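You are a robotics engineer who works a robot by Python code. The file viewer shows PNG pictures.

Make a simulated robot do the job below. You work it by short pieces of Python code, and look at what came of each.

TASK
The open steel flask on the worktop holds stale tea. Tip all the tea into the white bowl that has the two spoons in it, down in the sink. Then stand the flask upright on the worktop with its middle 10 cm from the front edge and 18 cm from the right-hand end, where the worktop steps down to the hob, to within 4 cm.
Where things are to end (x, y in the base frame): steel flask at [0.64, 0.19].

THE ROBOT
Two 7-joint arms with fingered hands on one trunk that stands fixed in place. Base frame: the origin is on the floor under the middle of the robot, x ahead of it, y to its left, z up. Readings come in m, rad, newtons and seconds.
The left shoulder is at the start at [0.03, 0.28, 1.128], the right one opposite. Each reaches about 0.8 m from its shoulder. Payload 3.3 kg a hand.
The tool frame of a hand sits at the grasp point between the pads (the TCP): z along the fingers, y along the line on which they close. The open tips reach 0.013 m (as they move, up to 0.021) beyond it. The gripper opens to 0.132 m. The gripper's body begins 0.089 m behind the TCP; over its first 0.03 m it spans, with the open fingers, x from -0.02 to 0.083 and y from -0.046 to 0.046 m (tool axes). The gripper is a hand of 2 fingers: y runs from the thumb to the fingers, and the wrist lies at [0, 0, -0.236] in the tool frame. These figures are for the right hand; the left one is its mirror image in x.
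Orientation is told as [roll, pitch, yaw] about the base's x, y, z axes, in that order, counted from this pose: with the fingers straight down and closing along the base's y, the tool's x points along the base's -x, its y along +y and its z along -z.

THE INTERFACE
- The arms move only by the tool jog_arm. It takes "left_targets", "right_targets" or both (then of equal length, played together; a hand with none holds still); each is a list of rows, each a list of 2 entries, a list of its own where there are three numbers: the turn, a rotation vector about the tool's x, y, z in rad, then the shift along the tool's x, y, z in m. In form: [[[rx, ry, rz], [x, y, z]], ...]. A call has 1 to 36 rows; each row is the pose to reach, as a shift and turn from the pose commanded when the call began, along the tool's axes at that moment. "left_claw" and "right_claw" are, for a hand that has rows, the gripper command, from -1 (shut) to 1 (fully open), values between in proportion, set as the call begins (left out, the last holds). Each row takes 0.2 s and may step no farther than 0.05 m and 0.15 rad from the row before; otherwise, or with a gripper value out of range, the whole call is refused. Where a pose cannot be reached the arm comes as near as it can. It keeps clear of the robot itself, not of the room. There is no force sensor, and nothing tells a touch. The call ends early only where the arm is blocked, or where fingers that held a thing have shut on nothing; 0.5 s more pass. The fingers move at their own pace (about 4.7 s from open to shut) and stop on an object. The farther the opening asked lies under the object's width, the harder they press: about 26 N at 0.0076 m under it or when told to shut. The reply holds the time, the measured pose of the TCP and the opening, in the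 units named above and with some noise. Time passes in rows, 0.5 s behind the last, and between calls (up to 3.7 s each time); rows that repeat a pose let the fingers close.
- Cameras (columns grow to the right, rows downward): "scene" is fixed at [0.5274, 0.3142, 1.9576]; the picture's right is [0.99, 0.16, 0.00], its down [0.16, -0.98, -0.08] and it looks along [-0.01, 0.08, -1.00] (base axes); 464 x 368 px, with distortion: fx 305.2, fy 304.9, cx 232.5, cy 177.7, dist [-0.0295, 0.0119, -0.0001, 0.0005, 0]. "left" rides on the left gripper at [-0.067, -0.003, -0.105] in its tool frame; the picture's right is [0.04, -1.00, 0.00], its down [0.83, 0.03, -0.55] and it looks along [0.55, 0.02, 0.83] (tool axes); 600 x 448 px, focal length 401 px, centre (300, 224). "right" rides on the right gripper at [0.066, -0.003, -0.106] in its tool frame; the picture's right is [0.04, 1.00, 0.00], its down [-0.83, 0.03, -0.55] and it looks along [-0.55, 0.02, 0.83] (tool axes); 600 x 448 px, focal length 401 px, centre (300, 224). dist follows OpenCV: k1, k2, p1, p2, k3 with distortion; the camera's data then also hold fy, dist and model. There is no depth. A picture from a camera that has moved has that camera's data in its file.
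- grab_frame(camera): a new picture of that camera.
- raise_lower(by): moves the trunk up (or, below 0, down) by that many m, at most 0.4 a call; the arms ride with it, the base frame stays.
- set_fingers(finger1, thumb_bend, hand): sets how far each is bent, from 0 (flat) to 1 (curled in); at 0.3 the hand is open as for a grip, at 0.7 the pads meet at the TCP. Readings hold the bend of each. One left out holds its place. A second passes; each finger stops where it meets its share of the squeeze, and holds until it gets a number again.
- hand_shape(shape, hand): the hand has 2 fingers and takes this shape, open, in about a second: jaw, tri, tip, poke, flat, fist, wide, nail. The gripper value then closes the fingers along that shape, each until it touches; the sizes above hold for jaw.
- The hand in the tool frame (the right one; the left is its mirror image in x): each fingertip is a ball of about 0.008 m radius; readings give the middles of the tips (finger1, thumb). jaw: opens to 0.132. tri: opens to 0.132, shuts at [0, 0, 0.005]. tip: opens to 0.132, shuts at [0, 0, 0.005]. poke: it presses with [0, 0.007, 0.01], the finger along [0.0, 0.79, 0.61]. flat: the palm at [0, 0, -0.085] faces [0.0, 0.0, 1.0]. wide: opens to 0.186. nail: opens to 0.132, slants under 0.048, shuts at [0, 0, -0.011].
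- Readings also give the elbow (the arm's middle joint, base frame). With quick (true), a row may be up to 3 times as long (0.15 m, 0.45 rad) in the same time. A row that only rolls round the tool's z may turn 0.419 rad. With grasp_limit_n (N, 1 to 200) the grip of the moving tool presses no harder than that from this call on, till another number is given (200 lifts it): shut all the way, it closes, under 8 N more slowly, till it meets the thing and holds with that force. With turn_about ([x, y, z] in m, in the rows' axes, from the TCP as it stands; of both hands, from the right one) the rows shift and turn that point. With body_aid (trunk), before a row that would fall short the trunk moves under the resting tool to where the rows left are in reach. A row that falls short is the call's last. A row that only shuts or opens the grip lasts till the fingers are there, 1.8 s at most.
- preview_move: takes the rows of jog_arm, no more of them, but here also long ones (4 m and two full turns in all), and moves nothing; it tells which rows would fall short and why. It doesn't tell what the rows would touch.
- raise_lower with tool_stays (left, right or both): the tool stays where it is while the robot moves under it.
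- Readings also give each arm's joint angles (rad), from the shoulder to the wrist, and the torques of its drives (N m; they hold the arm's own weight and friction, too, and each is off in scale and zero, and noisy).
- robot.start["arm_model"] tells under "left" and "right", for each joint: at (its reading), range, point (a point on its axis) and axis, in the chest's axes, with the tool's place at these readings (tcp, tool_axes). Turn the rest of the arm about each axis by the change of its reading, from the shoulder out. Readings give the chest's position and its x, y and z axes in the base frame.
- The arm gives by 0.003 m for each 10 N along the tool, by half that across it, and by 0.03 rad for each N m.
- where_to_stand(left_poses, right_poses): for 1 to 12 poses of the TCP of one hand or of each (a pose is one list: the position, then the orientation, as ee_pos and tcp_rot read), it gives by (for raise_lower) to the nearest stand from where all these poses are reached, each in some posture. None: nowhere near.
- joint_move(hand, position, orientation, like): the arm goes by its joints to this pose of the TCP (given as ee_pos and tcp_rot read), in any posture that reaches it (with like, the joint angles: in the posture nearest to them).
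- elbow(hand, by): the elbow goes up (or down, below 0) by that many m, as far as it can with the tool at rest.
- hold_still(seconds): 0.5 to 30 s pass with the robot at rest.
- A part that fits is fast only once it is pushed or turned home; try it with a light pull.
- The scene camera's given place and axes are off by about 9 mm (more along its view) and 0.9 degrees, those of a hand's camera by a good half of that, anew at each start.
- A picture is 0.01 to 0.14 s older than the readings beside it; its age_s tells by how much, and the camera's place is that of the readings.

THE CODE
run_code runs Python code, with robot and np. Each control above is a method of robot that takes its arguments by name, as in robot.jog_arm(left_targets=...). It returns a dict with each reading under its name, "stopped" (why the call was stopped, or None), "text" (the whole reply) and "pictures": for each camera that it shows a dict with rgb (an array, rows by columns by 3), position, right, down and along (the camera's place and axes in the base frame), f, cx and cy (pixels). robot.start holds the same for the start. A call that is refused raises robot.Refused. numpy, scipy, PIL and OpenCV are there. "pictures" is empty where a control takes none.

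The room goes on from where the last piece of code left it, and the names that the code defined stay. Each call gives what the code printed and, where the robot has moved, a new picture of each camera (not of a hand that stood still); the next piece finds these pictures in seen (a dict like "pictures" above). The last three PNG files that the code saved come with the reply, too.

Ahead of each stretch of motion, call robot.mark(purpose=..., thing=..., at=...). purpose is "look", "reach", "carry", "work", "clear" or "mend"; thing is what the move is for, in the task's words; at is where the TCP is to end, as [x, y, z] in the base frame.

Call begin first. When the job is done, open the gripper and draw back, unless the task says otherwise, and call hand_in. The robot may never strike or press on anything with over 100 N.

Request:
begin()

```text
The code runs in /workdir/runs/start0.
time_s: 0.0
left_ee_pos: [0.1125, 0.5273, 1.0351]
left_tcp_rot: [0.0, 0.001, 0.001]
left_width: 0.132
left_shape: jaw
left_bend: [0.3, 0.3]
left_fingertips: [[0.0005, 0.0737, 0.0048], [0.0002, -0.0746, 0.0052]]
left_joint angles: [2.351, 0.138, 1.019, 2.204, 1.367, 0.799, -2.639]
left_joint torques: [5.52, -4.26, -3.72, -3.19, -0.06, -0.02, -0.01]
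left_elbow: [0.231, 0.3447, 1.3308]
right_ee_pos: [0.2803, 0.0471, 1.1541]
right_tcp_rot: [-0.003, -0.001, 0.003]
right_width: 0.1317
right_shape: jaw
right_bend: [0.3, 0.3]
right_fingertips: [[-0.0002, 0.0741, 0.0049], [0.0003, -0.0736, 0.0047]]
right_joint angles: [2.751, -0.365, -2.442, 0.997, 1.199, 1.6, -2.74]
right_joint torques: [7.94, 8.05, 0.04, -5.24, 0.02, -0.02, -0.02]
right_elbow: [0.1636, -0.1575, 1.3594]
trunk travel left (down, up): [-0.41, 0.351]
chest position: [0.0125, 0.0035, 1.1282]
chest axes: [[0.9987, 0.0003, -0.0504], [-0.0004, 1.0, -0.0021], [0.0504, 0.0021, 0.9987]]
at 0 s; pictures: scene, right, left
```

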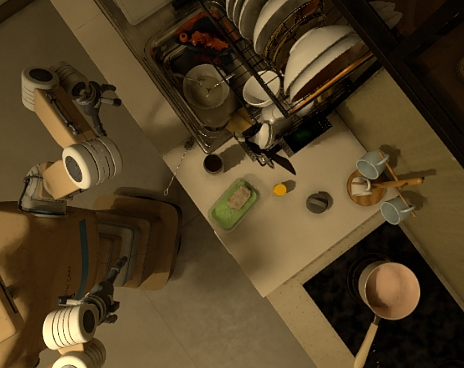

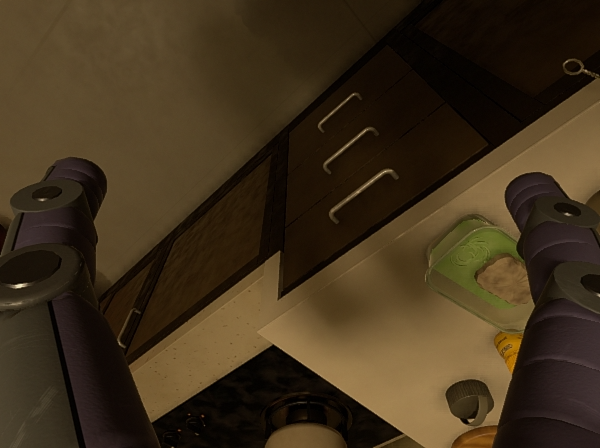

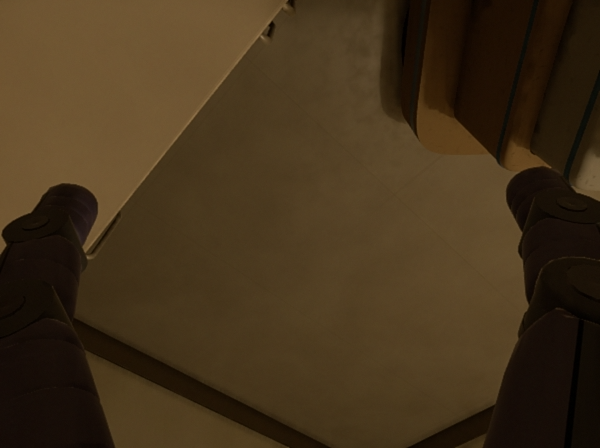

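```python
import numpy as np, cv2
from PIL import Image
s=robot.start
print(s.keys())
for k,v in s.items():
    if k not in('pictures',): print(k,v)
for k,p in s['pictures'].items():
    print(k,{a:(b if a!='rgb' else b.shape) for a,b in p.items()})
im=s['pictures']['scene']['rgb']
def show(im,name,box=None,sc=3,gam=0.6):
    if box: im=im[box[1]:box[3],box[0]:box[2]]
    im=(255*(np.asarray(im,float)/255.)**gam).astype(np.uint8)
    im=cv2.resize(im,None,fx=sc,fy=sc,interpolation=cv2.INTER_CUBIC)
    Image.fromarray(im).save(name)
show(im,'a.png',None,3)
show(im,'b.png',(140,30,320,210),6)
```

```text
dict_keys(['stopped', 'text', 'time_s', 'left_ee_pos', 'left_tcp_rot', 'left_width', 'left_shape', 'left_bend', 'left_fingertips', 'left_joint angles', 'left_joint torques', 'left_elbow', 'right_ee_pos', 'right_tcp_rot', 'right_width', 'right_shape', 'right_bend', 'right_fingertips', 'right_joint angles', 'right_joint torques', 'right_elbow', 'trunk travel left (down, up)', 'chest position', 'chest axes', 'pictures', 'arm_model'])
stopped None
text time_s: 0.0
left_ee_pos: [0.1125, 0.5273, 1.0351]
left_tcp_rot: [0.0, 0.001, 0.001]
left_width: 0.132
left_shape: jaw
left_bend: [0.3, 0.3]
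left_fingertips: [[0.0005, 0.0737, 0.0048], [0.0002, -0.0746, 0.0052]]
left_joint angles: [2.351, 0.138, 1.019, 2.204, 1.367, 0.799, -2.639]
left_joint torques: [5.52, -4.26, -3.72, -3.19, -0.06, -0.02, -0.01]
left_elbow: [0.231, 0.3447, 1.3308]
right_ee_pos: [0.2803, 0.0471, 1.1541]
right_tcp_rot: [-0.003, -0.001, 0.003]
right_width: 0.1317
right_shape: jaw
right_bend: [0.3, 0.3]
right_fingertips: [[-0.0002, 0.0741, 0.0049], [0.0003, -0.0736, 0.0047]]
right_joint angles: [2.751, -0.365, -2.442, 0.997, 1.199, 1.6, -2.74]
right_joint torques: [7.94, 8.05, 0.04, -5.24, 0.02, -0.02, -0.02]
right_elbow: [0.1636, -0.1575, 1.3594]
trunk travel left (down, up): [-0.41, 0.351]
chest position: [0.0125, 0.0035, 1.1282]
chest axes: [[0.9987, 0.0003, -0.0504], [-0.0004, 1.0, -0.0021], [0.0504, 0.0021, 0.9987]]
time_s 0.0
left_ee_pos [0.1125, 0.5273, 1.0351]
left_tcp_rot [0.0, 0.001, 0.001]
left_width 0.132
left_shape jaw
left_bend [0.3, 0.3]
left_fingertips [[0.0005, 0.0737, 0.0048], [0.0002, -0.0746, 0.0052]]
left_joint angles [2.351, 0.138, 1.019, 2.204, 1.367, 0.799, -2.639]
left_joint torques [5.52, -4.26, -3.72, -3.19, -0.06, -0.02, -0.01]
left_elbow [0.231, 0.3447, 1.3308]
right_ee_pos [0.2803, 0.0471, 1.1541]
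right_tcp_rot [-0.003, -0.001, 0.003]
right_width 0.1317
right_shape jaw
right_bend [0.3, 0.3]
right_fingertips [[-0.0002, 0.0741, 0.0049], [0.0003, -0.0736, 0.0047]]
right_joint angles [2.751, -0.365, -2.442, 0.997, 1.199, 1.6, -2.74]
right_joint torques [7.94, 8.05, 0.04, -5.24, 0.02, -0.02, -0.02]
right_elbow [0.1636, -0.1575, 1.3594]
trunk travel left (down, up) [-0.41, 0.351]
chest position [0.0125, 0.0035, 1.1282]
chest axes [[0.9987, 0.0003, -0.0504], [-0.0004, 1.0, -0.0021], [0.0504, 0.0021, 0.9987]]
arm_model {'left': {'at': [2.35113, 0.13736, 1.01962, 2.204, 1.36677, 0.79971, -2.63911], 'range': [[-1.15192, 2.96706], [-0.40143, 2.56563], [-2.56563, 2.56563], [0.03491, 2.51327], [-1.46608, 1.46608], [-2.00713, 2.00713], [-3.00197, 3.00197]], 'point': [[0.0169, 0.2118, 0.0013], [0.0169, 0.2779, 0.0014], [0.0783, 0.2897, 0.0625], [0.2086, 0.3412, 0.2132], [0.0626, 0.4771, 0.1985], [0.0896, 0.5218, 0.1507], [0.0924, 0.522, 0.0958]], 'axis': [[0.0001, -1.0, -0.0021], [-0.7054, -0.0016, 0.7089], [-0.7022, -0.1355, -0.699], [-0.55, -0.5202, 0.6533], [-0.2986, -0.6081, -0.7355], [-0.8752, 0.4818, -0.0431], [-0.0511, -0.0035, 0.9987]], 'slides': [False, False, False, False, False, False, False], 'tcp': [0.1016, 0.5226, -0.0854], 'tool_axes': [[-0.9987, 0.0002, -0.0511], [0.0001, 1.0, 0.0035], [0.0511, 0.0035, -0.9987]]}, 'right': {'at': [2.74994, -0.3639, -2.44206, 0.99571, 1.19922, 1.60082, -2.74034], 'range': [[-1.15192, 2.96706], [-0.40143, 2.56563], [-2.56563, 2.56563], [0.03491, 2.51327], [-1.46608, 1.46608], [-2.00713, 2.00713], [-3.00197, 3.00197]], 'point': [[0.017, -0.2165, 0.0004], [0.017, -0.2826, 0.0002], [0.048, -0.2516, 0.0759], [0.1378, -0.1624, 0.2381], [0.278, -0.0249, 0.2763], [0.2502, 0.0402, 0.2772], [0.2531, 0.0404, 0.2222]], 'axis': [[0.0001, -1.0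, -0.0021], [0.9253, 0.0009, -0.3792], [0.3543, 0.3542, 0.8654], [-0.6991, 0.715, -0.0064], [-0.0404, -0.0305, 0.9987], [-0.919, -0.3912, -0.0491], [0.0522, 0.0029, -0.9986]], 'slides': [False, False, False, False, False, False, False], 'tcp': [0.2625, 0.0409, 0.0411], 'tool_axes': [[-0.9986, -0.0007, -0.0522], [-0.0009, 1.0, 0.0028], [0.0522, 0.0029, -0.9986]]}}
scene {'position': array([0.5274, 0.3142, 1.9576]), 'right': array([0.9873, 0.1589, 0.    ]), 'down': array([ 0.1584, -0.9843, -0.0781]), 'along': array([-0.0124,  0.0771, -0.9969]), 'f': 305.2, 'cx': 232.5, 'cy': 177.7, 'fy': 304.9, 'dist': array([-0.0295,  0.0119, -0.0001,  0.0005,  0.    ]), 'model': 'radial', 'age_s': 0.101, 'rgb': (368, 464, 3)}
right {'position': array([0.214 , 0.0432, 1.2608]), 'right': array([-0.0411,  0.9991, -0.0012]), 'down': array([0.8329, 0.0349, 0.5522]), 'along': array([ 0.5519,  0.0217, -0.8337]), 'f': 400.6, 'cx': 300.0, 'cy': 224.0, 'age_s': 0.042, 'rgb': (448, 600, 3)}
left {'position': array([0.1798, 0.5229, 1.1394]), 'right': array([-4.090e-02, -9.992e-01, -1.000e-04]), 'down': array([-0.8312,  0.034 ,  0.555 ]), 'along': array([-0.5545,  0.0228, -0.8319]), 'f': 400.6, 'cx': 300.0, 'cy': 224.0, 'age_s': 0.043, 'rgb': (448, 600, 3)}
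at 0 s; pictures: a.png, b.png
```

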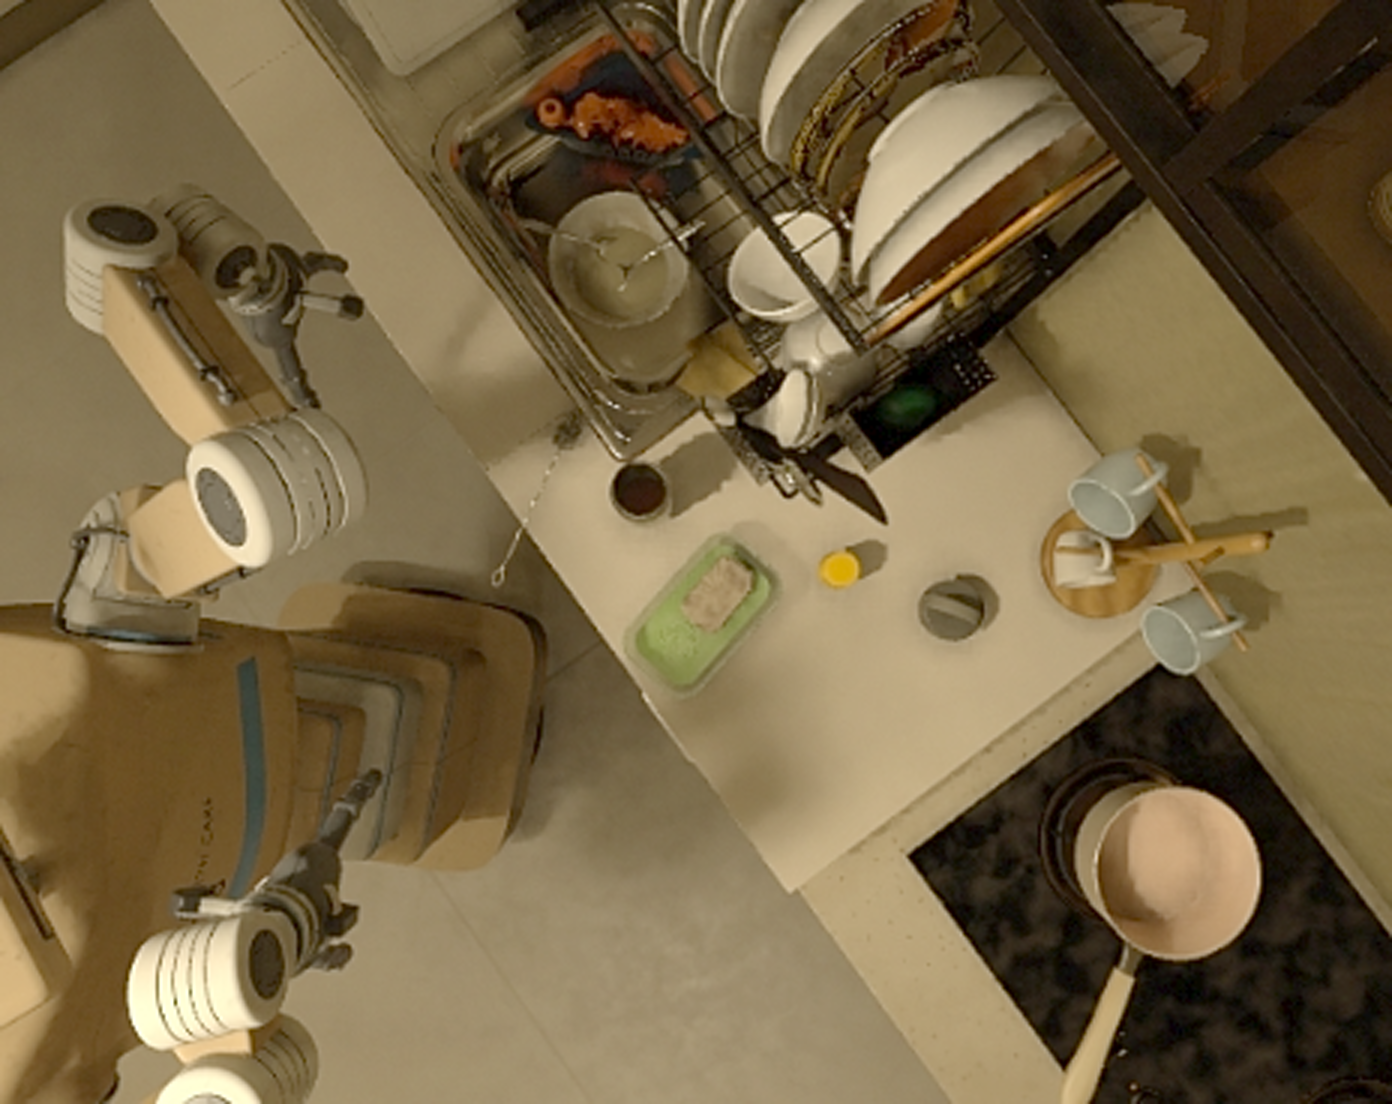

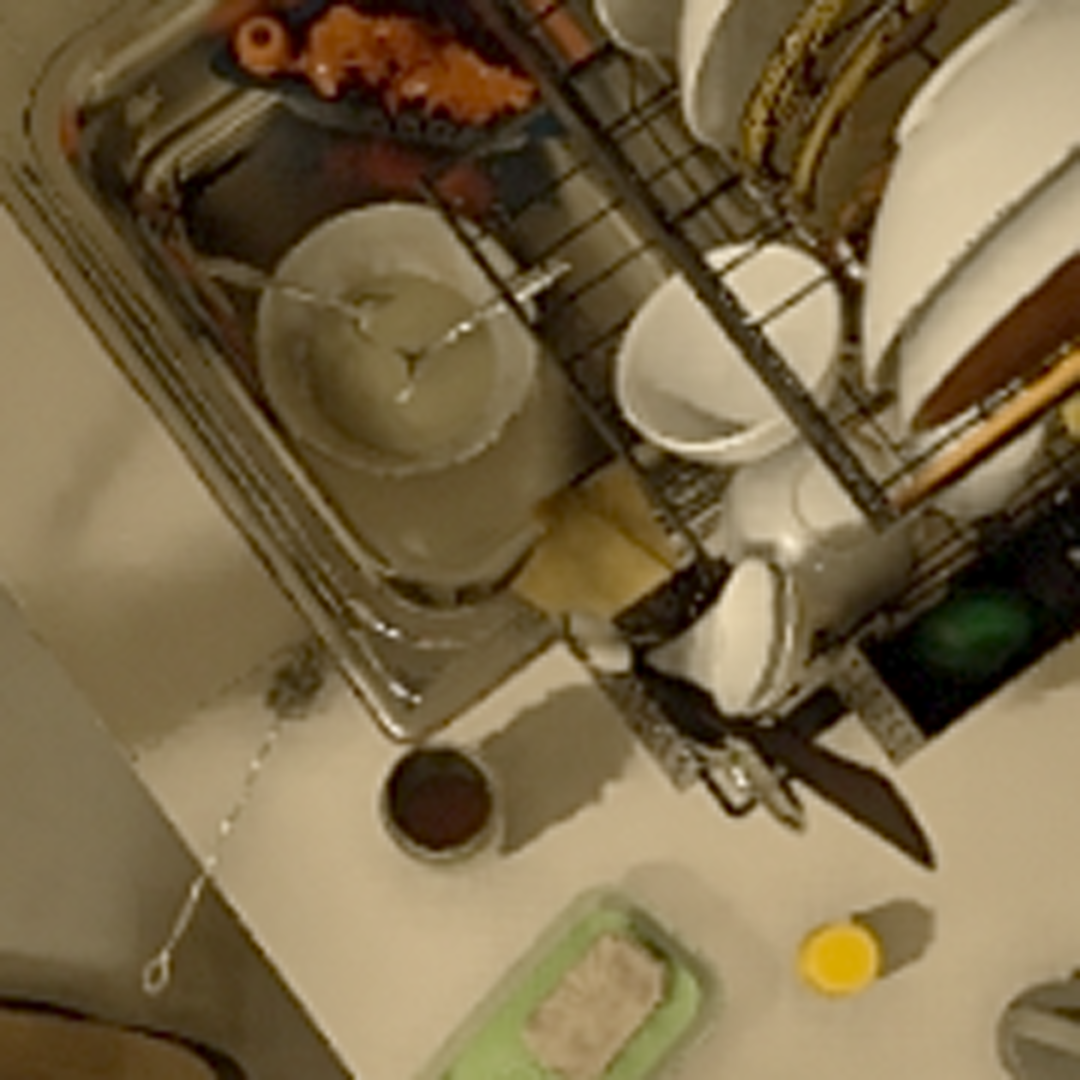

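```python
def avg(cam,n=8):
    fr=[robot.grab_frame(camera=cam) for _ in range(n)]
    ps=[f['pictures'][cam] for f in fr]
    p=dict(ps[-1]); p['rgb']=np.mean([q['rgb'].astype(float) for q in ps],0)
    for k in('position','right','down','along'): p[k]=np.mean([q[k] for q in ps],0)
    return p
S0=avg('scene',10); R0=avg('right'); L0=avg('left')
def ray(p,u,v):
    K=np.array([[p['f'],0,p['cx']],[0,p.get('fy',p['f']),p['cy']],[0,0,1]])
    d=p.get('dist',None)
    x=cv2.undistortPoints(np.array([[[u,v]]],float),K,None if d is None else np.array(d))[0,0]
    r=x[0]*p['right']+x[1]*p['down']+p['along']
    return np.array(p['position']),r/np.linalg.norm(r)
def onz(p,u,v,z):
    o,r=ray(p,u,v); return o+r*(z-o[2])/r[2]
def proj(p,X):
    X=np.atleast_2d(X)-p['position']
    c=np.stack([X@p['right'],X@p['down'],X@p['along']],1)
    K=np.array([[p['f'],0,p['cx']],[0,p.get('fy',p['f']),p['cy']],[0,0,1]])
    d=p.get('dist',None)
    return cv2.projectPoints(c,np.zeros(3),np.zeros(3),K,np.zeros(5) if d is None else np.array(d))[0][:,0]
def tri(*obs):
    A=np.zeros((3,3));b=np.zeros(3);rs=[]
    for p,u,v in obs:
        o,r=ray(p,u,v);M=np.eye(3)-np.outer(r,r);A+=M;b+=M@o;rs.append((o,M))
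    X=np.linalg.solve(A,b)
    return X,[float(np.linalg.norm(M@(X-o))) for o,M in rs]
np.set_printoptions(precision=4,suppress=True)
print('corner',tri((S0,263.5,297),(R0,257,332)))
print('brush loop',tri((S0,165.6,192),(R0,573,67)))
print('lid',tri((S0,317,203),(R0,469,402)))
show(R0['rgb'],'a.png',None,2)
show(S0['rgb'],'b.png',(170,120,310,240),8)
show(S0['rgb'],'c.png',(150,20,300,160),8)
```

```text
corner (array([ 0.6905, -0.0037,  0.8432]), [0.0004853234542731175, 0.00048532345427311003])
brush loop (array([0.2868, 0.3081, 0.8597]), [0.0031594249410343547, 0.0031594249410344722])
lid (array([0.8284, 0.3561, 0.8603]), [0.0012506975953649941, 0.0012506975953653066])
at 0 s; pictures: a.png, b.png, c.png
```

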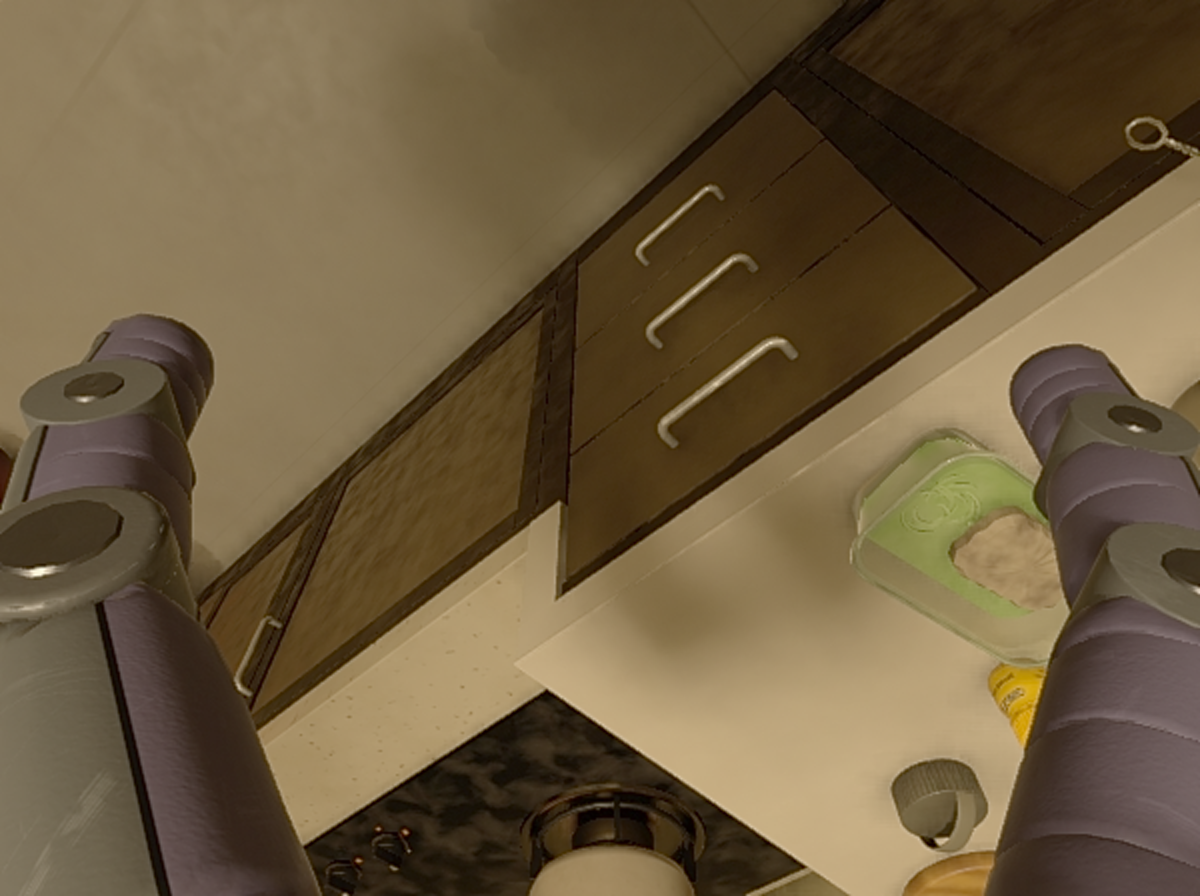

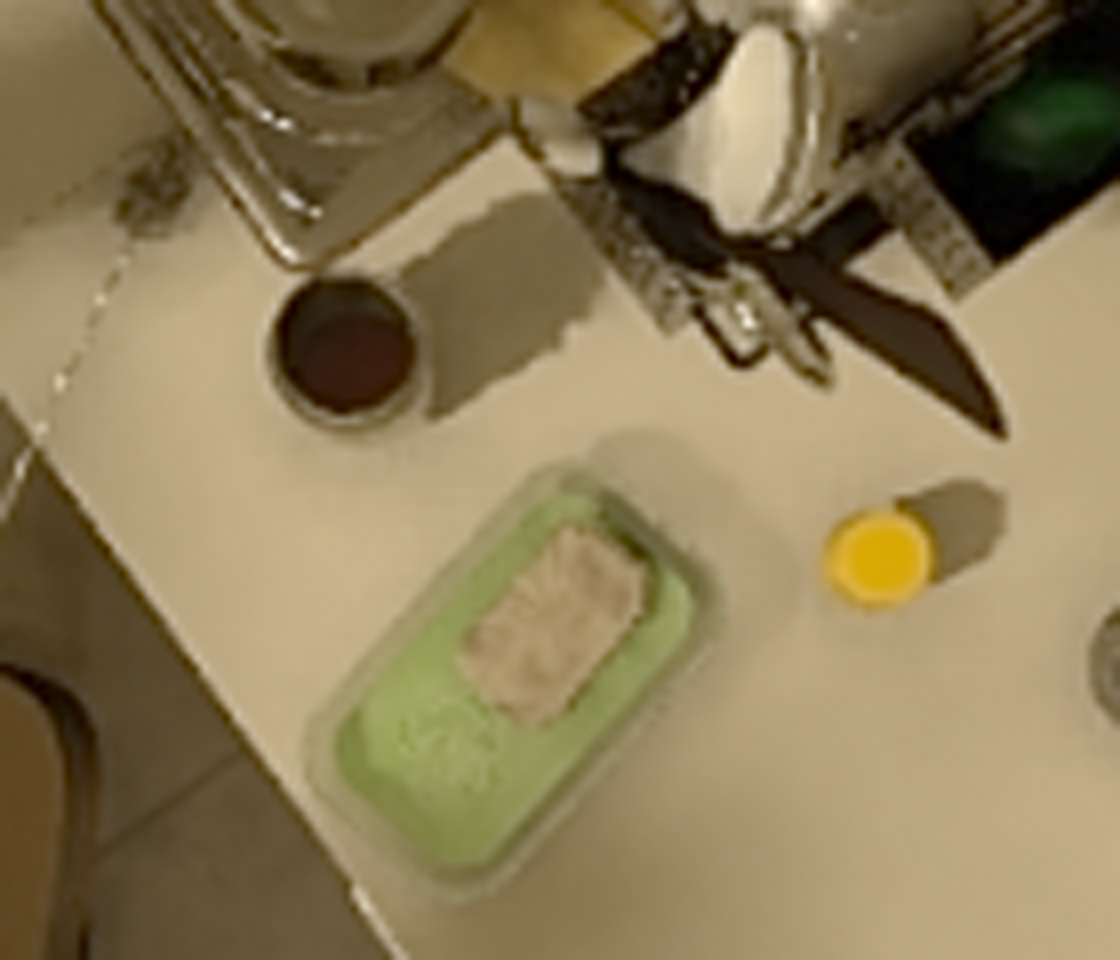

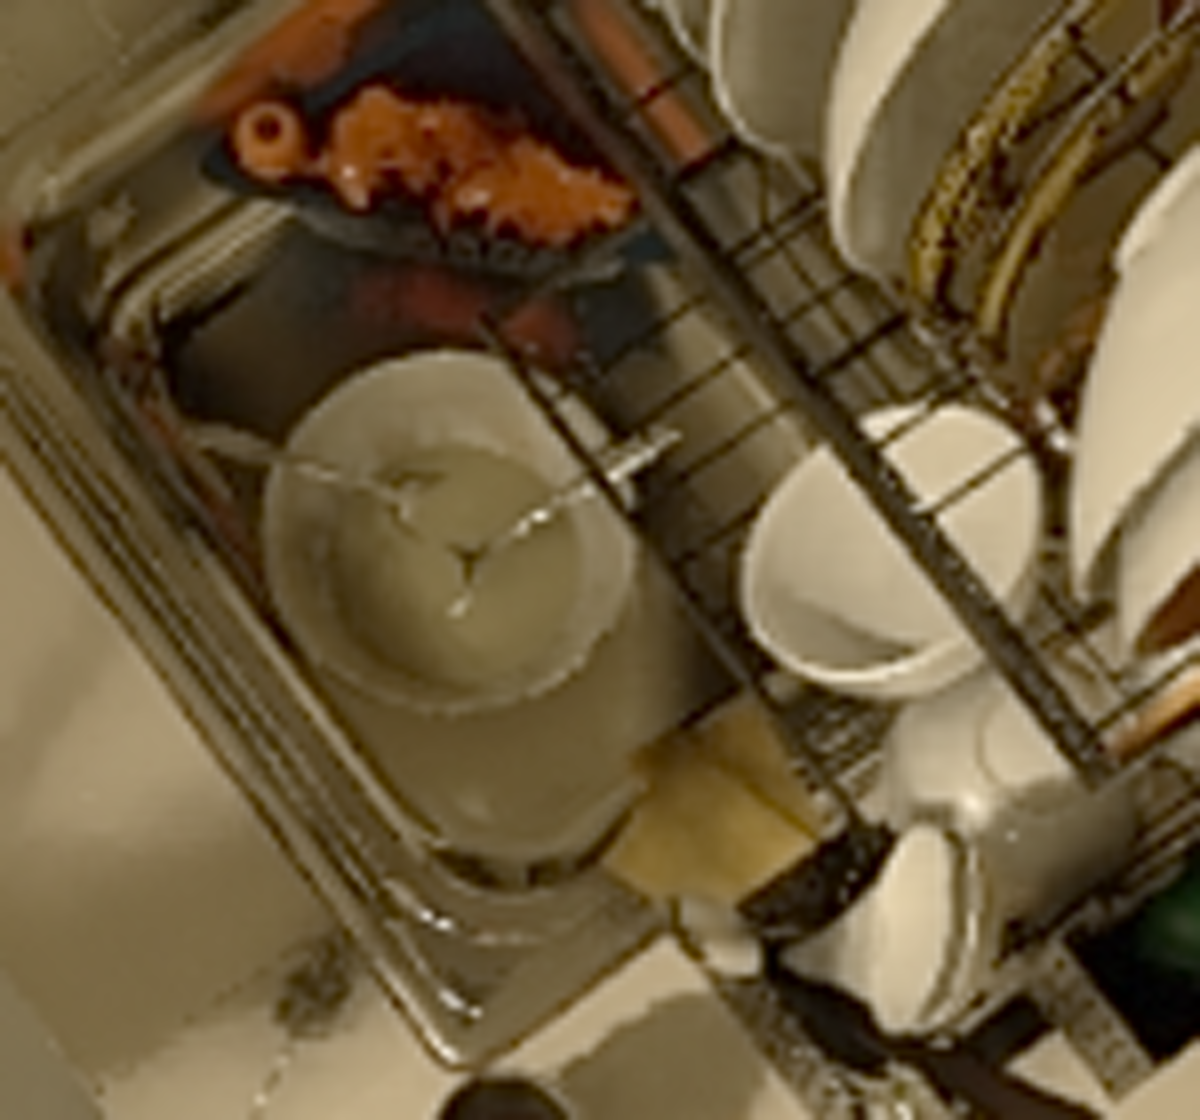

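```python
Z=0.845
pts={'corner':(263.5,297),'edge2':(163,156),'edge3':(51,0),'end2':(380,211),'sinkcorner':(207,153),'sinkc2':(143.5,52),'flask':(213,163.5),'soapA':(240,177.5),'soapB':(259,194),'soapC':(227,232),'soapD':(208,215),'yellow':(279.5,189),'brushhead':(189,143),'knife tip':(295.5,174),'holder':(253,161)}
for k,(u,v) in pts.items(): print(k,onz(S0,u,v,Z))
for z in(0.85,0.95,1.0,1.05): print('flask',onz(S0,212.7,163,z),np.linalg.norm(onz(S0,203.3,163,z)-onz(S0,223,163,z)))
for z in(0.68,0.72,0.76,0.8): print('bowl',onz(S0,205.7,85.8,z),np.linalg.norm(onz(S0,182.5,86,z)-onz(S0,229,86,z)))
for z in(0.85,1.0,1.1,1.2,1.3): print('rack',z,onz(S0,210,59,z),onz(S0,256,122,z),'top bar',onz(S0,213,20,z),onz(S0,287,116,z),'cloth',onz(S0,225,127,z))
print(proj(S0,[0.64,0.19,Z]))
show(R0['rgb'],'a.png',(480,100,600,300),6)
import inspect
print([m for m in dir(robot) if not m.startswith('_')])
```

```text
corner [ 0.6904 -0.0037  0.845 ]
edge2 [0.248  0.4388 0.845 ]
edge3 [-0.2952  0.9739  0.845 ]
end2 [1.064  0.3653 0.845 ]
sinkcorner [0.4063 0.4755 0.845 ]
sinkc2 [0.1026 0.8207 0.845 ]
flask [0.4346 0.4405 0.845 ]
soapA [0.5405 0.4053 0.845 ]
soapB [0.6183 0.3567 0.845 ]
soapC [0.5252 0.2028 0.845 ]
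soapD [0.4474 0.2521 0.845 ]
yellow [0.6894 0.3866 0.845 ]
brushhead [0.3345 0.5018 0.845 ]
knife tip [0.7393 0.4504 0.845 ]
holder [0.5781 0.473  0.845 ]
flask [0.4336 0.4416 0.85  ] 0.07203358982802423
flask [0.4421 0.4301 0.95  ] 0.06553001544846265
flask [0.4463 0.4244 1.    ] 0.062278228258681775
flask [0.4505 0.4186 1.05  ] 0.05902644106890101
bowl [0.3341 0.7876 0.68  ] 0.20070712927242296
bowl [0.3401 0.7727 0.72  ] 0.19442324920753817
bowl [0.3462 0.7579 0.76  ] 0.18813936914265322
bowl [0.3522 0.7431 0.8   ] 0.18185548907776833
rack 0.85 [0.3583 0.8302 0.85  ] [0.5665 0.6178 0.85  ] top bar [0.3437 0.9856 0.85  ] [0.6765 0.6586 0.85  ] cloth [0.4564 0.581  0.85  ]
rack 1.0 [0.3812 0.7603 1.    ] [0.5612 0.5767 1.    ] top bar [0.3686 0.8946 1.    ] [0.6563 0.612  1.    ] cloth [0.466  0.5449 1.    ]
rack 1.1 [0.3965 0.7137 1.1   ] [0.5577 0.5493 1.1   ] top bar [0.3852 0.834  1.1   ] [0.6429 0.5809 1.1   ] cloth [0.4724 0.5208 1.1   ]
rack 1.2 [0.4117 0.6671 1.2   ] [0.5542 0.5219 1.2   ] top bar [0.4018 0.7734 1.2   ] [0.6294 0.5498 1.2   ] cloth [0.4788 0.4967 1.2   ]
rack 1.3 [0.427  0.6205 1.3   ] [0.5506 0.4945 1.3   ] top bar [0.4183 0.7128 1.3   ] [0.6159 0.5187 1.3   ] cloth [0.4853 0.4726 1.3   ]
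[[257.8832 240.6297]]
['Refused', 'start']
at 0 s; pictures: a.png
```

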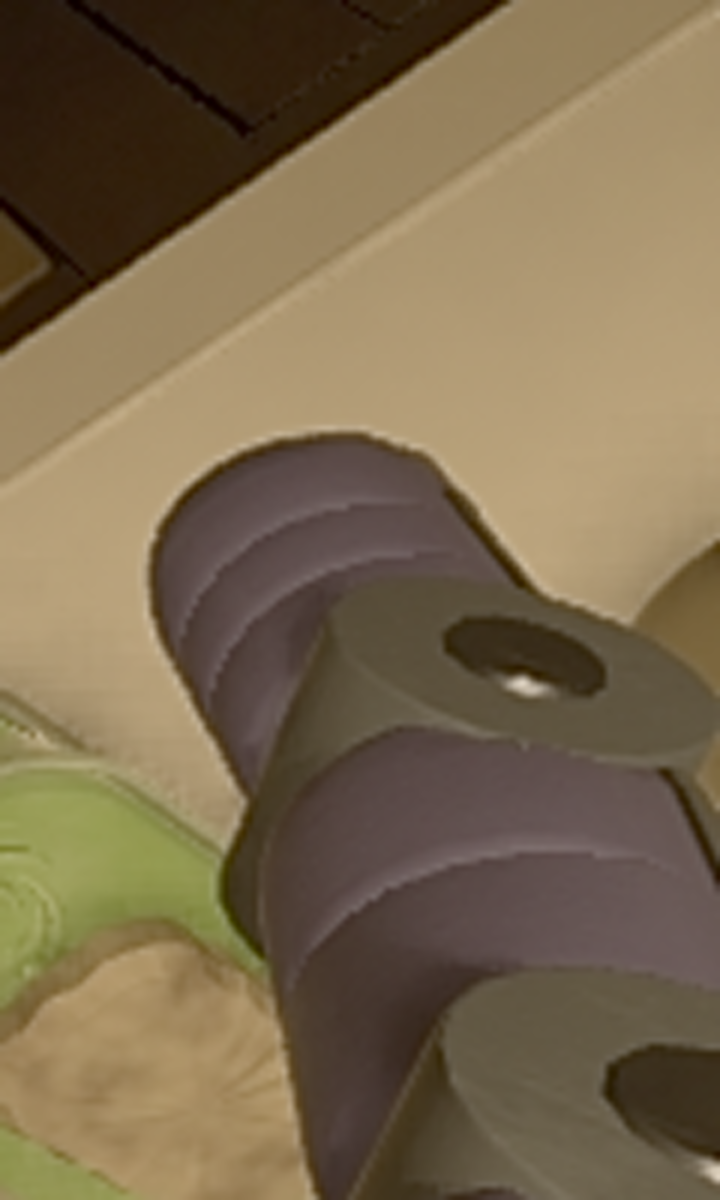

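```python
from scipy.spatial.transform import Rotation as Rot, Slerp
from scipy.optimize import least_squares
AM=s['arm_model']['left']
Q0=np.array(AM['at']);RNG=np.array(AM['range']);PT=np.array(AM['point']);AX=np.array(AM['axis']);AX/=np.linalg.norm(AX,axis=1)[:,None]
CP=np.array(s['chest position']);CR=np.array(s['chest axes']).T
def rod(a,t):
    K=np.array([[0,-a[2],a[1]],[a[2],0,-a[0]],[-a[1],a[0],0]]);return np.eye(3)+np.sin(t)*K+(1-np.cos(t))*K@K
def fk(q,dz=0,cp=None,cr=None):
    cp=CP+[0,0,dz] if cp is None else cp; cr=CR if cr is None else cr
    R=np.eye(3);t=np.zeros(3);P=[]
    for i in range(7):
        P.append(cp+cr@(R@PT[i]+t))
        Ri=rod(AX[i],q[i]-Q0[i]); t=R@(PT[i]-Ri@PT[i])+t; R=R@Ri
    return cp+cr@(R@np.array(AM['tcp'])+t), cr@R@np.array(AM['tool_axes']).T, np.array(P)
print(fk(Q0))
RB=np.diag([-1.,1,-1])
def rpy2R(r): return Rot.from_euler('xyz',r).as_matrix()@RB
def R2rpy(R): return Rot.from_matrix(R@RB.T).as_euler('xyz')
def handR(yaw,pitch,roll=0):
    # degrees; heading of tool z, pitch below level, roll>0 tips the top to the left
    y,p=np.radians([yaw,pitch])
    z=np.array([np.cos(y)*np.cos(p),np.sin(y)*np.cos(p),-np.sin(p)]);yy=np.array([-np.sin(y),np.cos(y),0]);x=np.cross(yy,z)
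    return np.stack([x,yy,z],1)@rod([0,0,1],-np.radians(roll))
def ik(p,R,q0,dz=0,w=0.01):
    def f(q):
        a,b,_=fk(q,dz); return np.r_[(a-p)*5,Rot.from_matrix(b@R.T).as_rotvec(),w*(q-q0)]
    r=least_squares(f,np.clip(q0,RNG[:,0]+.031,RNG[:,1]-.031),bounds=(RNG[:,0]+.03,RNG[:,1]-.03))
    return r.x,np.linalg.norm(r.fun[:6])
rng=np.random.default_rng(0)
for dz in(0,0.15,0.3):
  for yaw,pitch in((20,20),(45,20),(0,20),(-20,20)):
    sols=[]
    for k in range(14):
        q,e=ik(np.array([.445,.426,.94]),handR(yaw,pitch),rng.uniform(RNG[:,0],RNG[:,1]) if k else Q0,dz,0.002)
        if e<2e-3: sols.append(q)
    print(dz,yaw,pitch,len(sols))
    sols.sort(key=lambda q:-np.min(np.minimum(q-RNG[:,0],RNG[:,1]-q)))
    for q in sols[:3]: print('   ',q.round(2),fk(q,dz)[2][3].round(2))
```

```text
(array([0.1095, 0.526 , 1.0367]), array([[-1.    , -0.0001,  0.0007],
       [-0.0002,  1.    ,  0.0014],
       [-0.0007,  0.0014, -1.    ]]), array([[0.0294, 0.2153, 1.1282],
       [0.0293, 0.2814, 1.1282],
       [0.0937, 0.2934, 1.1861],
       [0.2314, 0.3452, 1.3299],
       [0.0848, 0.481 , 1.3223],
       [0.1094, 0.5256, 1.2731],
       [0.1094, 0.5257, 1.2181]]))
0 20 20 11
    [ 0.12 -0.25  0.49  2.45 -0.1  -1.2   1.37] [0.08 0.22 0.85]
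    [ 1.58  1.31 -1.79  2.46 -0.91 -1.41 -2.1 ] [0.13 0.56 1.12]
    [ 1.11  1.31 -1.24  2.46 -1.03 -1.4  -2.14] [0.12 0.56 1.09]
0 45 20 0
0 0 20 6
    [-0.21  0.72  0.56  2.36 -0.84 -0.68  2.86] [-0.    0.49  0.92]
    [-0.65  1.2   0.45  2.37 -0.15 -0.67  2.9 ] [-0.01  0.56  1.04]
    [ 0.92  1.67 -1.49  2.37  0.35 -0.67  2.93] [0.03 0.57 1.13]
0 -20 20 6
    [-0.22  0.83  0.69  2.1  -0.98 -0.13  2.71] [0.   0.51 0.95]
    [ 1.59  1.78 -1.96  2.13  0.01 -0.04  2.93] [-0.01  0.57  1.12]
    [ 0.94  1.76 -1.45  2.13  0.18 -0.04  2.97] [0.01 0.57 1.15]
0.15 20 20 7
    [-0.23 -0.01  0.22  2.06  0.12 -0.57  1.6 ] [-0.02  0.28  0.99]
    [ 0.37  0.98 -1.37  1.99  1.3  -0.83  2.19] [0.09 0.51 1.1 ]
    [-0.1  -0.32  0.57  2.06 -0.22 -0.58  1.42] [0.01 0.2  1.  ]
0.15 45 20 9
    [ 1.19  0.83 -2.01  1.93 -0.05 -1.83 -2.36] [0.22 0.48 1.18]
    [ 1.18  0.83 -1.99  1.93 -0.08 -1.83 -2.35] [0.22 0.48 1.18]
    [ 1.12  0.84 -1.89  1.93 -0.2  -1.83 -2.29] [0.21 0.48 1.17]
0.15 0 20 6
    [-0.39  0.79 -0.05  1.99  0.12 -0.35  2.32] [-0.03  0.49  1.08]
    [ 0.12  1.26 -1.05  1.96  0.72 -0.43  2.59] [0.05 0.55 1.17]
    [ 0.39  1.29 -1.4   1.96  0.82 -0.46  2.64] [0.07 0.55 1.18]
0.15 -20 20 5
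    [-0.35  0.81  0.23  1.77 -0.43  0.08  2.31] [-0.02  0.5   1.09]
    [ 0.12  0.21  0.99  1.61 -1.44 -0.34  1.85] [0.06 0.37 1.  ]
    [ 1.18 -0.14  2.1   1.78 -0.1  -1.98 -0.58] [0.29 0.27 1.14]
0.3 20 20 7
    [-0.11  0.36 -0.38  1.37  0.6  -0.14  2.1 ] [0.01 0.37 1.15]
    [-0.16  0.13 -0.    1.41  0.31 -0.04  1.82] [-0.    0.32  1.14]
    [-0.12 -0.08  0.34  1.42  0.01 -0.01  1.56] [0.01 0.27 1.14]
0.3 45 20 6
    [ 0.96  0.41 -2.08  1.19 -0.76 -1.52 -1.45] [0.24 0.38 1.25]
    [ 0.1  -0.02 -0.25  1.12  0.96 -0.13  1.9 ] [0.07 0.27 1.14]
    [ 0.08 -0.11 -0.07  1.16  0.84 -0.02  1.78] [0.07 0.25 1.14]
0.3 0 20 3
    [-0.19  0.38  0.03  1.34 -0.08  0.12  1.94] [-0.01  0.39  1.16]
    [-0.15  0.19  0.36  1.32 -0.39  0.08  1.67] [0.   0.35 1.14]
    [-0.04  0.73 -0.71  1.3   0.53  0.03  2.45] [0.03 0.46 1.2 ]
0.3 -20 20 8
    [ 0.89  0.17  2.19  0.96  0.8  -1.57 -1.57] [0.23 0.35 1.23]
    [ 0.29  0.25  1.29  0.61 -1.29 -0.45  0.84] [0.1  0.38 1.16]
    [ 0.87  0.41  2.51  0.68  1.23 -1.23 -2.13] [0.2  0.41 1.23]
at 0 s; pictures: none, as the robot has not moved
```

```python
C0=np.array([0.6904,-0.0037]);EA=np.array([-.7071,.7071]);EN=np.array([.7071,.7071])
def an(p): p=np.asarray(p); return np.array([(p[:2]-C0)@EA,(p[:2]-C0)@EN,p[2]])
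qn=np.array([0.1,0.4,0,1.6,0,0,1.9])
for dz in(0.15,0.2,0.25):
    print('dz',dz)
    for nm,p,R in [('look',[.27,.56,1.10],handR(55,10)),('look',[.30,.52,1.08],handR(45,10)),('look',[.30,.52,1.08],handR(45,0)),('pre',[.35,.39,.97],handR(20,20)),('pre',[.345,.41,.97],handR(10,20)),('grasp',[.445,.426,.93],handR(20,20)),('grasp',[.445,.426,.93],handR(10,20)),('p0',[.26,.76,.93],handR(70,20)),('p90',[.25,.78,.92],handR(70,20,-90)),('p130',[.26,.78,.93],handR(70,20,-130)),('place',[.64,.19,.93],handR(-15,20))]:
        q,e=ik(np.array(p),R,qn,dz,0.004); print('  ',nm,q.round(2),round(e,4),fk(q,dz)[2][3].round(2))
dz=.2
q1,e=ik(np.array([.30,.52,1.08]),handR(45,5),qn,dz,0.004)
print(q1,e)
for t in np.linspace(0,1,11):
    p,R,P=fk(Q0+(q1-Q0)*t,dz); print(round(t,1),p.round(3),an(p).round(2),'z',R[:,2].round(2),'elb',P[3].round(2),'wr',P[5].round(2))
```

```text
dz 0.15
   look [-0.2  -0.37  0.57  2.48  0.39 -0.48  1.23] 0.1599 [-0.02  0.19  1.  ]
   look [-0.34 -0.37  0.52  2.48  0.2  -0.46  1.39] 0.1231 [-0.05  0.19  1.01]
   look [-0.42 -0.37  0.5   2.48  0.18 -0.31  1.44] 0.0034 [-0.07  0.19  1.02]
   pre [-0.6  -0.01  0.05  2.4   0.32 -0.54  1.53] 0.0 [-0.12  0.28  1.03]
   pre [-0.72  0.3   0.23  2.37  0.07 -0.46  1.96] 0.0 [-0.14  0.37  1.06]
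   grasp [-0.26  0.17  0.05  2.02  0.31 -0.55  1.7 ] 0.0 [-0.03  0.33  1.  ]
   grasp [-0.33  0.36  0.12  2.01  0.05 -0.48  1.97] 0.0 [-0.04  0.39  1.02]
   p0 [-0.19  0.28  0.63  1.69  0.51 -0.62  1.87] 0.0 [-0.01  0.38  1.01]
   p90 [-0.51  0.79  0.16  1.58  0.71 -0.8   1.  ] 0.0 [-0.05  0.49  1.09]
   p130 [-0.46  1.44 -0.55  1.61  0.54 -1.14  1.29] 0.0001 [0.02 0.57 1.22]
   place [ 0.43  0.13 -0.28  1.31 -0.13 -0.41  1.81] 0.0 [0.16 0.31 1.02]
dz 0.2
   look [-0.3  -0.37  0.55  2.48  0.38 -0.53  1.31] 0.0117 [-0.04  0.19  1.06]
   look [-0.49 -0.19  0.3   2.45  0.47 -0.46  1.43] 0.0 [-0.09  0.24  1.07]
   look [-0.54 -0.15  0.25  2.31  0.49 -0.13  1.52] 0.0 [-0.11  0.24  1.07]
   pre [-0.6   0.03  0.01  2.22  0.34 -0.36  1.61] 0.0 [-0.12  0.29  1.08]
   pre [-0.69  0.27  0.16  2.19  0.11 -0.3   1.91] 0.0 [-0.14  0.36  1.1 ]
   grasp [-0.25  0.16  0.03  1.83  0.3  -0.37  1.74] 0.0 [-0.03  0.33  1.05]
   grasp [-0.3   0.32  0.07  1.82  0.08 -0.3   1.93] 0.0 [-0.04  0.38  1.06]
   p0 [-0.17  0.27  0.59  1.5   0.51 -0.45  1.94] 0.0 [-0.01  0.37  1.05]
   p90 [-0.38  0.75  0.01  1.36  0.73 -0.67  1.07] 0.0 [-0.03  0.48  1.12]
   p130 [-0.32  1.12 -0.51  1.38  0.73 -0.96  0.9 ] 0.0001 [0.   0.54 1.19]
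   place [ 0.45  0.1  -0.28  1.09 -0.1  -0.22  1.77] 0.0 [0.17 0.3  1.07]
dz 0.25
   look [-0.45 -0.21  0.35  2.32  0.58 -0.36  1.45] 0.0 [-0.08  0.23  1.11]
   look [-0.53 -0.14  0.25  2.27  0.51 -0.28  1.54] 0.0 [-0.11  0.25  1.12]
   look [-0.53 -0.13  0.23  2.11  0.52  0.03  1.62] 0.0 [-0.11  0.25  1.12]
   pre [-0.57  0.05 -0.01  2.01  0.35 -0.2   1.67] 0.0 [-0.11  0.3   1.12]
   pre [-0.64  0.25  0.1   1.99  0.14 -0.14  1.88] 0.0 [-0.13  0.36  1.14]
   grasp [-0.21  0.14  0.02  1.61  0.3  -0.19  1.78] 0.0 [-0.02  0.32  1.09]
   grasp [-0.25  0.29  0.04  1.6   0.11 -0.13  1.9 ] 0.0 [-0.03  0.37  1.1 ]
   p0 [-0.11  0.27  0.55  1.25  0.5  -0.27  2.02] 0.0 [0.01 0.37 1.1 ]
   p90 [-0.22  0.68 -0.1   1.08  0.72 -0.51  1.14] 0.0 [-0.    0.46  1.15]
   p130 [-0.18  0.91 -0.52  1.11  0.74 -0.76  0.8 ] 0.0001 [0.01 0.5  1.19]
   place [ 0.53  0.05 -0.29  0.76 -0.08  0.02  1.73] 0.0001 [0.19 0.29 1.13]
[-0.523  -0.1661  0.274   2.3837  0.4845 -0.2895  1.479 ] 3.384660465581843e-05
0.0 [0.109 0.526 1.237] [ 0.79 -0.04  1.24] z [ 0.  0. -1.] elb [0.23 0.35 1.53] wr [0.11 0.53 1.47]
0.1 [0.071 0.562 1.241] [ 0.84 -0.04  1.24] z [-0.29  0.19 -0.94] elb [0.28 0.34 1.47] wr [0.14 0.52 1.46]
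0.2 [0.042 0.595 1.267] [ 0.88 -0.04  1.27] z [-0.54  0.38 -0.75] elb [0.31 0.33 1.39] wr [0.17 0.51 1.44]
0.3 [0.035 0.621 1.308] [ 0.91 -0.02  1.31] z [-0.7   0.54 -0.47] elb [0.32 0.32 1.31] wr [0.2  0.49 1.42]
0.4 [0.056 0.64  1.351] [0.9  0.01 1.35] z [-0.72  0.68 -0.14] elb [0.3  0.3  1.23] wr [0.23 0.48 1.38]
0.5 [0.104 0.648 1.38 ] [0.88 0.05 1.38] z [-0.59  0.79  0.17] elb [0.27 0.29 1.16] wr [0.24 0.46 1.34]
0.6 [0.17  0.644 1.382] [0.83 0.09 1.38] z [-0.34  0.85  0.39] elb [0.21 0.28 1.1 ] wr [0.25 0.44 1.29]
0.7 [0.239 0.63  1.348] [0.77 0.13 1.35] z [-0.02  0.88  0.48] elb [0.14 0.27 1.06] wr [0.24 0.42 1.23]
0.8 [0.293 0.603 1.28 ] [0.71 0.15 1.28] z [0.3  0.86 0.41] elb [0.06 0.26 1.04] wr [0.22 0.4  1.18]
0.9 [0.317 0.566 1.185] [0.67 0.14 1.19] z [0.56 0.8  0.21] elb [-0.03  0.25  1.04] wr [0.18 0.38 1.14]
1.0 [0.3  0.52 1.08] [0.65 0.09 1.08] z [ 0.7   0.7  -0.09] elb [-0.1   0.24  1.07] wr [0.13 0.35 1.1 ]
at 0 s; pictures: none, as the robot has not moved
```

```python
def lcam(p,R):
    return dict(position=np.array(p)+R@[-.067,-.003,-.105],right=R@np.array([.04,-1,0]),down=R@np.array([.83,.03,-.55]),along=R@np.array([.55,.02,.83]),f=400.6,cx=300.,cy=224.)
dz=.23
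for p,y,pi in(([.28,.51,1.12],50,5),([.27,.49,1.10],45,5),([.27,.46,1.09],42,5),([.28,.47,1.09],45,5)):
    R=handR(y,pi);c=lcam(p,R);q1,e=ik(np.array(p),R,qn,dz,0.004)
    print(p,y,pi,q1.round(2),round(e,4),fk(q1,dz)[2][3].round(2))
    print(proj(c,np.array([[.346,.758,.76],[.445,.426,1.0],[.445,.426,.85],[.3965,.7137,1.1],[.47,.53,1.05]])).round(0).tolist())
    q2,e=ik(np.array(p),R,np.array([-.6,.5,-.3,2.2,1,-.3,1.9]),dz,0.004);print('   alt',q2.round(2),round(e,4),fk(q2,dz)[2][3].round(2))
P=[list(p)+list(R2rpy(R)) for p,R in [([.28,.47,1.09],handR(45,5)),([.35,.39,.97],handR(20,20)),([.445,.426,.93],handR(20,20)),([.25,.78,.92],handR(70,20,-90)),([.26,.78,.93],handR(70,20,-130)),([.64,.19,.93],handR(-15,20))]]
print(robot.where_to_stand(left_poses=[[float(x) for x in r] for r in P])['text'])
```

```text
[0.28, 0.51, 1.12] 50 5 [-0.52 -0.3   0.23  2.45  0.54 -0.25  1.34] 0.0 [-0.1   0.2   1.11]
[[228.0, 328.0], [625.0, 330.0], [538.0, 445.0], [247.0, 62.0], [498.0, 170.0]]
   alt [-0.52  0.2  -0.23  2.46  1.22 -0.23  1.31] 0.0 [-0.1   0.33  1.1 ]
[0.27, 0.49, 1.1] 45 5 [-0.67 -0.25  0.18  2.42  0.49 -0.14  1.47] 0.0 [-0.14  0.21  1.13]
[[206.0, 312.0], [583.0, 260.0], [512.0, 389.0], [212.0, 31.0], [461.0, 123.0]]
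   alt [-0.65  0.26 -0.29  2.42  1.18 -0.14  1.47] 0.0 [-0.13  0.35  1.12]
[0.27, 0.46, 1.09] 42 5 [-0.74 -0.26  0.09  2.4   0.5  -0.04  1.46] 0.0 [-0.15  0.21  1.14]
[[180.0, 300.0], [523.0, 220.0], [471.0, 353.0], [170.0, 14.0], [410.0, 97.0]]
   alt [-0.67  0.23 -0.37  2.4   1.16 -0.05  1.47] 0.0 [-0.14  0.34  1.13]
[0.28, 0.47, 1.09] 45 5 [-0.65 -0.28  0.1   2.38  0.53 -0.08  1.41] 0.0 [-0.13  0.2   1.13]
[[190.0, 303.0], [548.0, 241.0], [487.0, 376.0], [185.0, 16.0], [430.0, 107.0]]
   alt [-0.59  0.2  -0.35  2.37  1.19 -0.09  1.42] 0.0 [-0.12  0.33  1.11]
by: 0.2
at 0 s; pictures: scene
```

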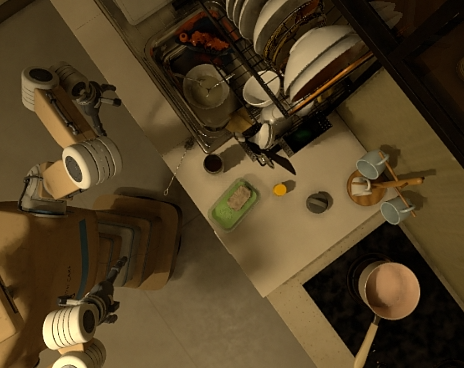

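```python
robot.mark(purpose='reach',thing='steel flask',at=[0.445,0.426,0.93])
r=robot.raise_lower(by=0.22)
print(r['text'])
def upd(r):
    global CP,CR,last
    last=r;CP=np.array(r['chest position']);CR=np.array(r['chest axes']).T
upd(r)
qc=np.array(r['left_joint angles'])
pl=np.array([.29,.46,1.09]);Rl=handR(38,3)
q1,e=ik(pl,Rl,np.array([-.65,.2,-.15,2.35,.85,-.1,1.6]),0,0.004);print(q1,e)
print(proj(lcam(pl,Rl),np.array([[.346,.758,.76],[.445,.426,1.0],[.445,.426,.85],[.3965,.7137,1.1],[.47,.53,1.05]])).round(0).tolist())
for t in np.linspace(0,1,11):
    p,R,P=fk(qc+(q1-qc)*t); print(round(t,1),p.round(3),an(p).round(2),'z',R[:,2].round(2),'elb',P[3].round(2),'wr',P[5].round(2))
```

```text
time_s: 3.3
left_ee_pos: [0.1134, 0.5263, 1.2534]
left_tcp_rot: [-0.002, 0.003, 0.001]
left_width: 0.132
left_shape: jaw
left_bend: [0.3, 0.3]
left_fingertips: [[0.0005, 0.0737, 0.0048], [0.0002, -0.0746, 0.0052]]
left_joint angles: [2.248, 0.152, 1.002, 2.19, 1.456, 0.777, -2.588]
left_joint torques: [6.39, -4.43, -4.0, -3.2, 0.01, 0.08, 0.01]
left_elbow: [0.2302, 0.3501, 1.539]
right_ee_pos: [0.2805, 0.046, 1.3743]
right_tcp_rot: [-0.005, 0.001, 0.003]
right_width: 0.1317
right_shape: jaw
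right_bend: [0.3, 0.3]
right_fingertips: [[-0.0002, 0.0741, 0.0049], [0.0003, -0.0736, 0.0047]]
right_joint angles: [2.726, -0.361, -2.47, 1.025, 1.063, 1.573, -2.902]
right_joint torques: [7.62, 8.42, 0.26, -5.59, -0.02, 0.05, 0.03]
right_elbow: [0.1487, -0.1638, 1.5853]
trunk travel left (down, up): [-0.63, 0.131]
chest position: [0.0031, 0.0024, 1.3494]
chest axes: [[1.0, 0.0, -0.0054], [0.0, 1.0, -0.0021], [0.0054, 0.0021, 1.0]]
[-0.7022  0.1358 -0.176   2.367   0.8893 -0.0939  1.5007] 4.3910391570576326e-06
[[151.0, 329.0], [496.0, 234.0], [453.0, 371.0], [126.0, 34.0], [377.0, 113.0]]
0.0 [0.11  0.524 1.257] [ 0.78 -0.04  1.26] z [-0. -0. -1.] elb [0.23 0.35 1.54] wr [0.11 0.52 1.49]
0.1 [0.064 0.558 1.262] [ 0.84 -0.05  1.26] z [-0.3   0.18 -0.94] elb [0.28 0.35 1.47] wr [0.13 0.52 1.48]
0.2 [0.03  0.588 1.293] [ 0.89 -0.05  1.29] z [-0.56  0.35 -0.75] elb [0.3  0.34 1.39] wr [0.16 0.5  1.47]
0.3 [0.02 0.61 1.34] [ 0.91 -0.04  1.34] z [-0.73  0.51 -0.45] elb [0.3  0.34 1.31] wr [0.19 0.49 1.45]
0.4 [0.042 0.623 1.389] [ 0.9  -0.02  1.39] z [-0.76  0.64 -0.1 ] elb [0.28 0.34 1.23] wr [0.22 0.47 1.41]
0.5 [0.095 0.625 1.422] [0.87 0.02 1.42] z [-0.63  0.74  0.23] elb [0.24 0.33 1.16] wr [0.24 0.45 1.37]
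0.6 [0.167 0.615 1.424] [0.81 0.07 1.42] z [-0.37  0.8   0.47] elb [0.18 0.33 1.11] wr [0.25 0.43 1.31]
0.7 [0.242 0.594 1.386] [0.74 0.11 1.39] z [-0.02  0.82  0.58] elb [0.1  0.33 1.07] wr [0.25 0.4  1.25]
0.8 [0.299 0.56  1.309] [0.68 0.12 1.31] z [0.34 0.79 0.51] elb [0.01 0.32 1.06] wr [0.22 0.37 1.19]
0.9 [0.319 0.515 1.204] [0.63 0.1  1.2 ] z [0.63 0.72 0.28] elb [-0.07  0.32  1.07] wr [0.17 0.34 1.14]
1.0 [0.29 0.46 1.09] [0.61 0.04 1.09] z [ 0.79  0.61 -0.05] elb [-0.15  0.31  1.11] wr [0.1  0.31 1.1 ]
at 3 s; pictures: scene, right, left
```

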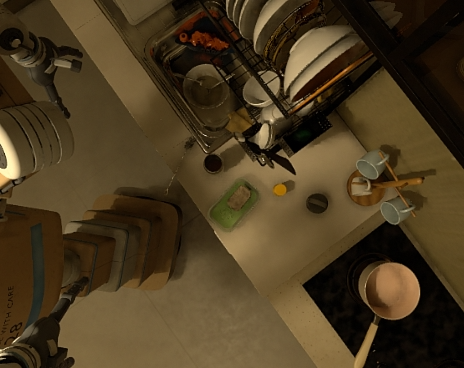

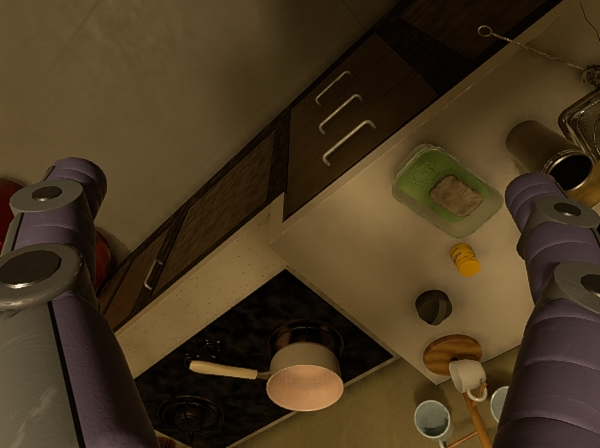

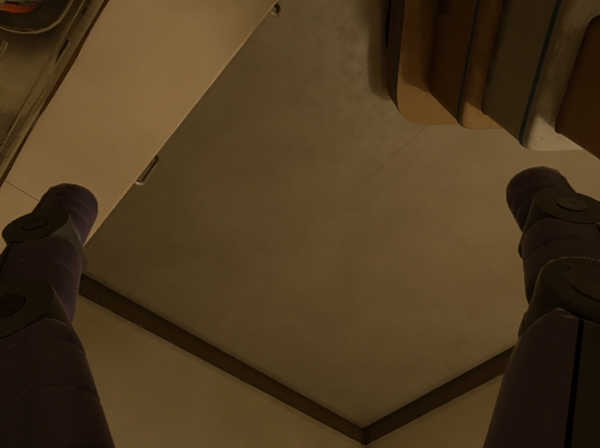

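```python
R1=avg('right');S1=avg('scene');L1=avg('left')
show(R1['rgb'],'a.png',(460,0,600,240),5)
print('corner',tri((R0,257,332),(R1,268,246)),tri((S0,263.5,297),(R0,257,332),(R1,268,246)))
print('loop',tri((R0,573,67),(R1,484.5,31)))
print('mouth',tri((S0,212.7,162.7),(R1,571,171)))
```

```text
corner (array([ 0.688 , -0.0028,  0.8452]), [0.00023773680944819158, 0.00023773680944816098]) (array([ 0.6903, -0.0034,  0.843 ]), [0.0008978374760385562, 0.0001637664947441255, 0.000842163005939348])
loop (array([0.2865, 0.2986, 0.8714]), [0.0007264804721086404, 0.0007264804721086069])
mouth (array([0.4439, 0.4284, 0.9736]), [3.2050741780788e-05, 3.205074178068511e-05])
at 3 s; pictures: a.png
```

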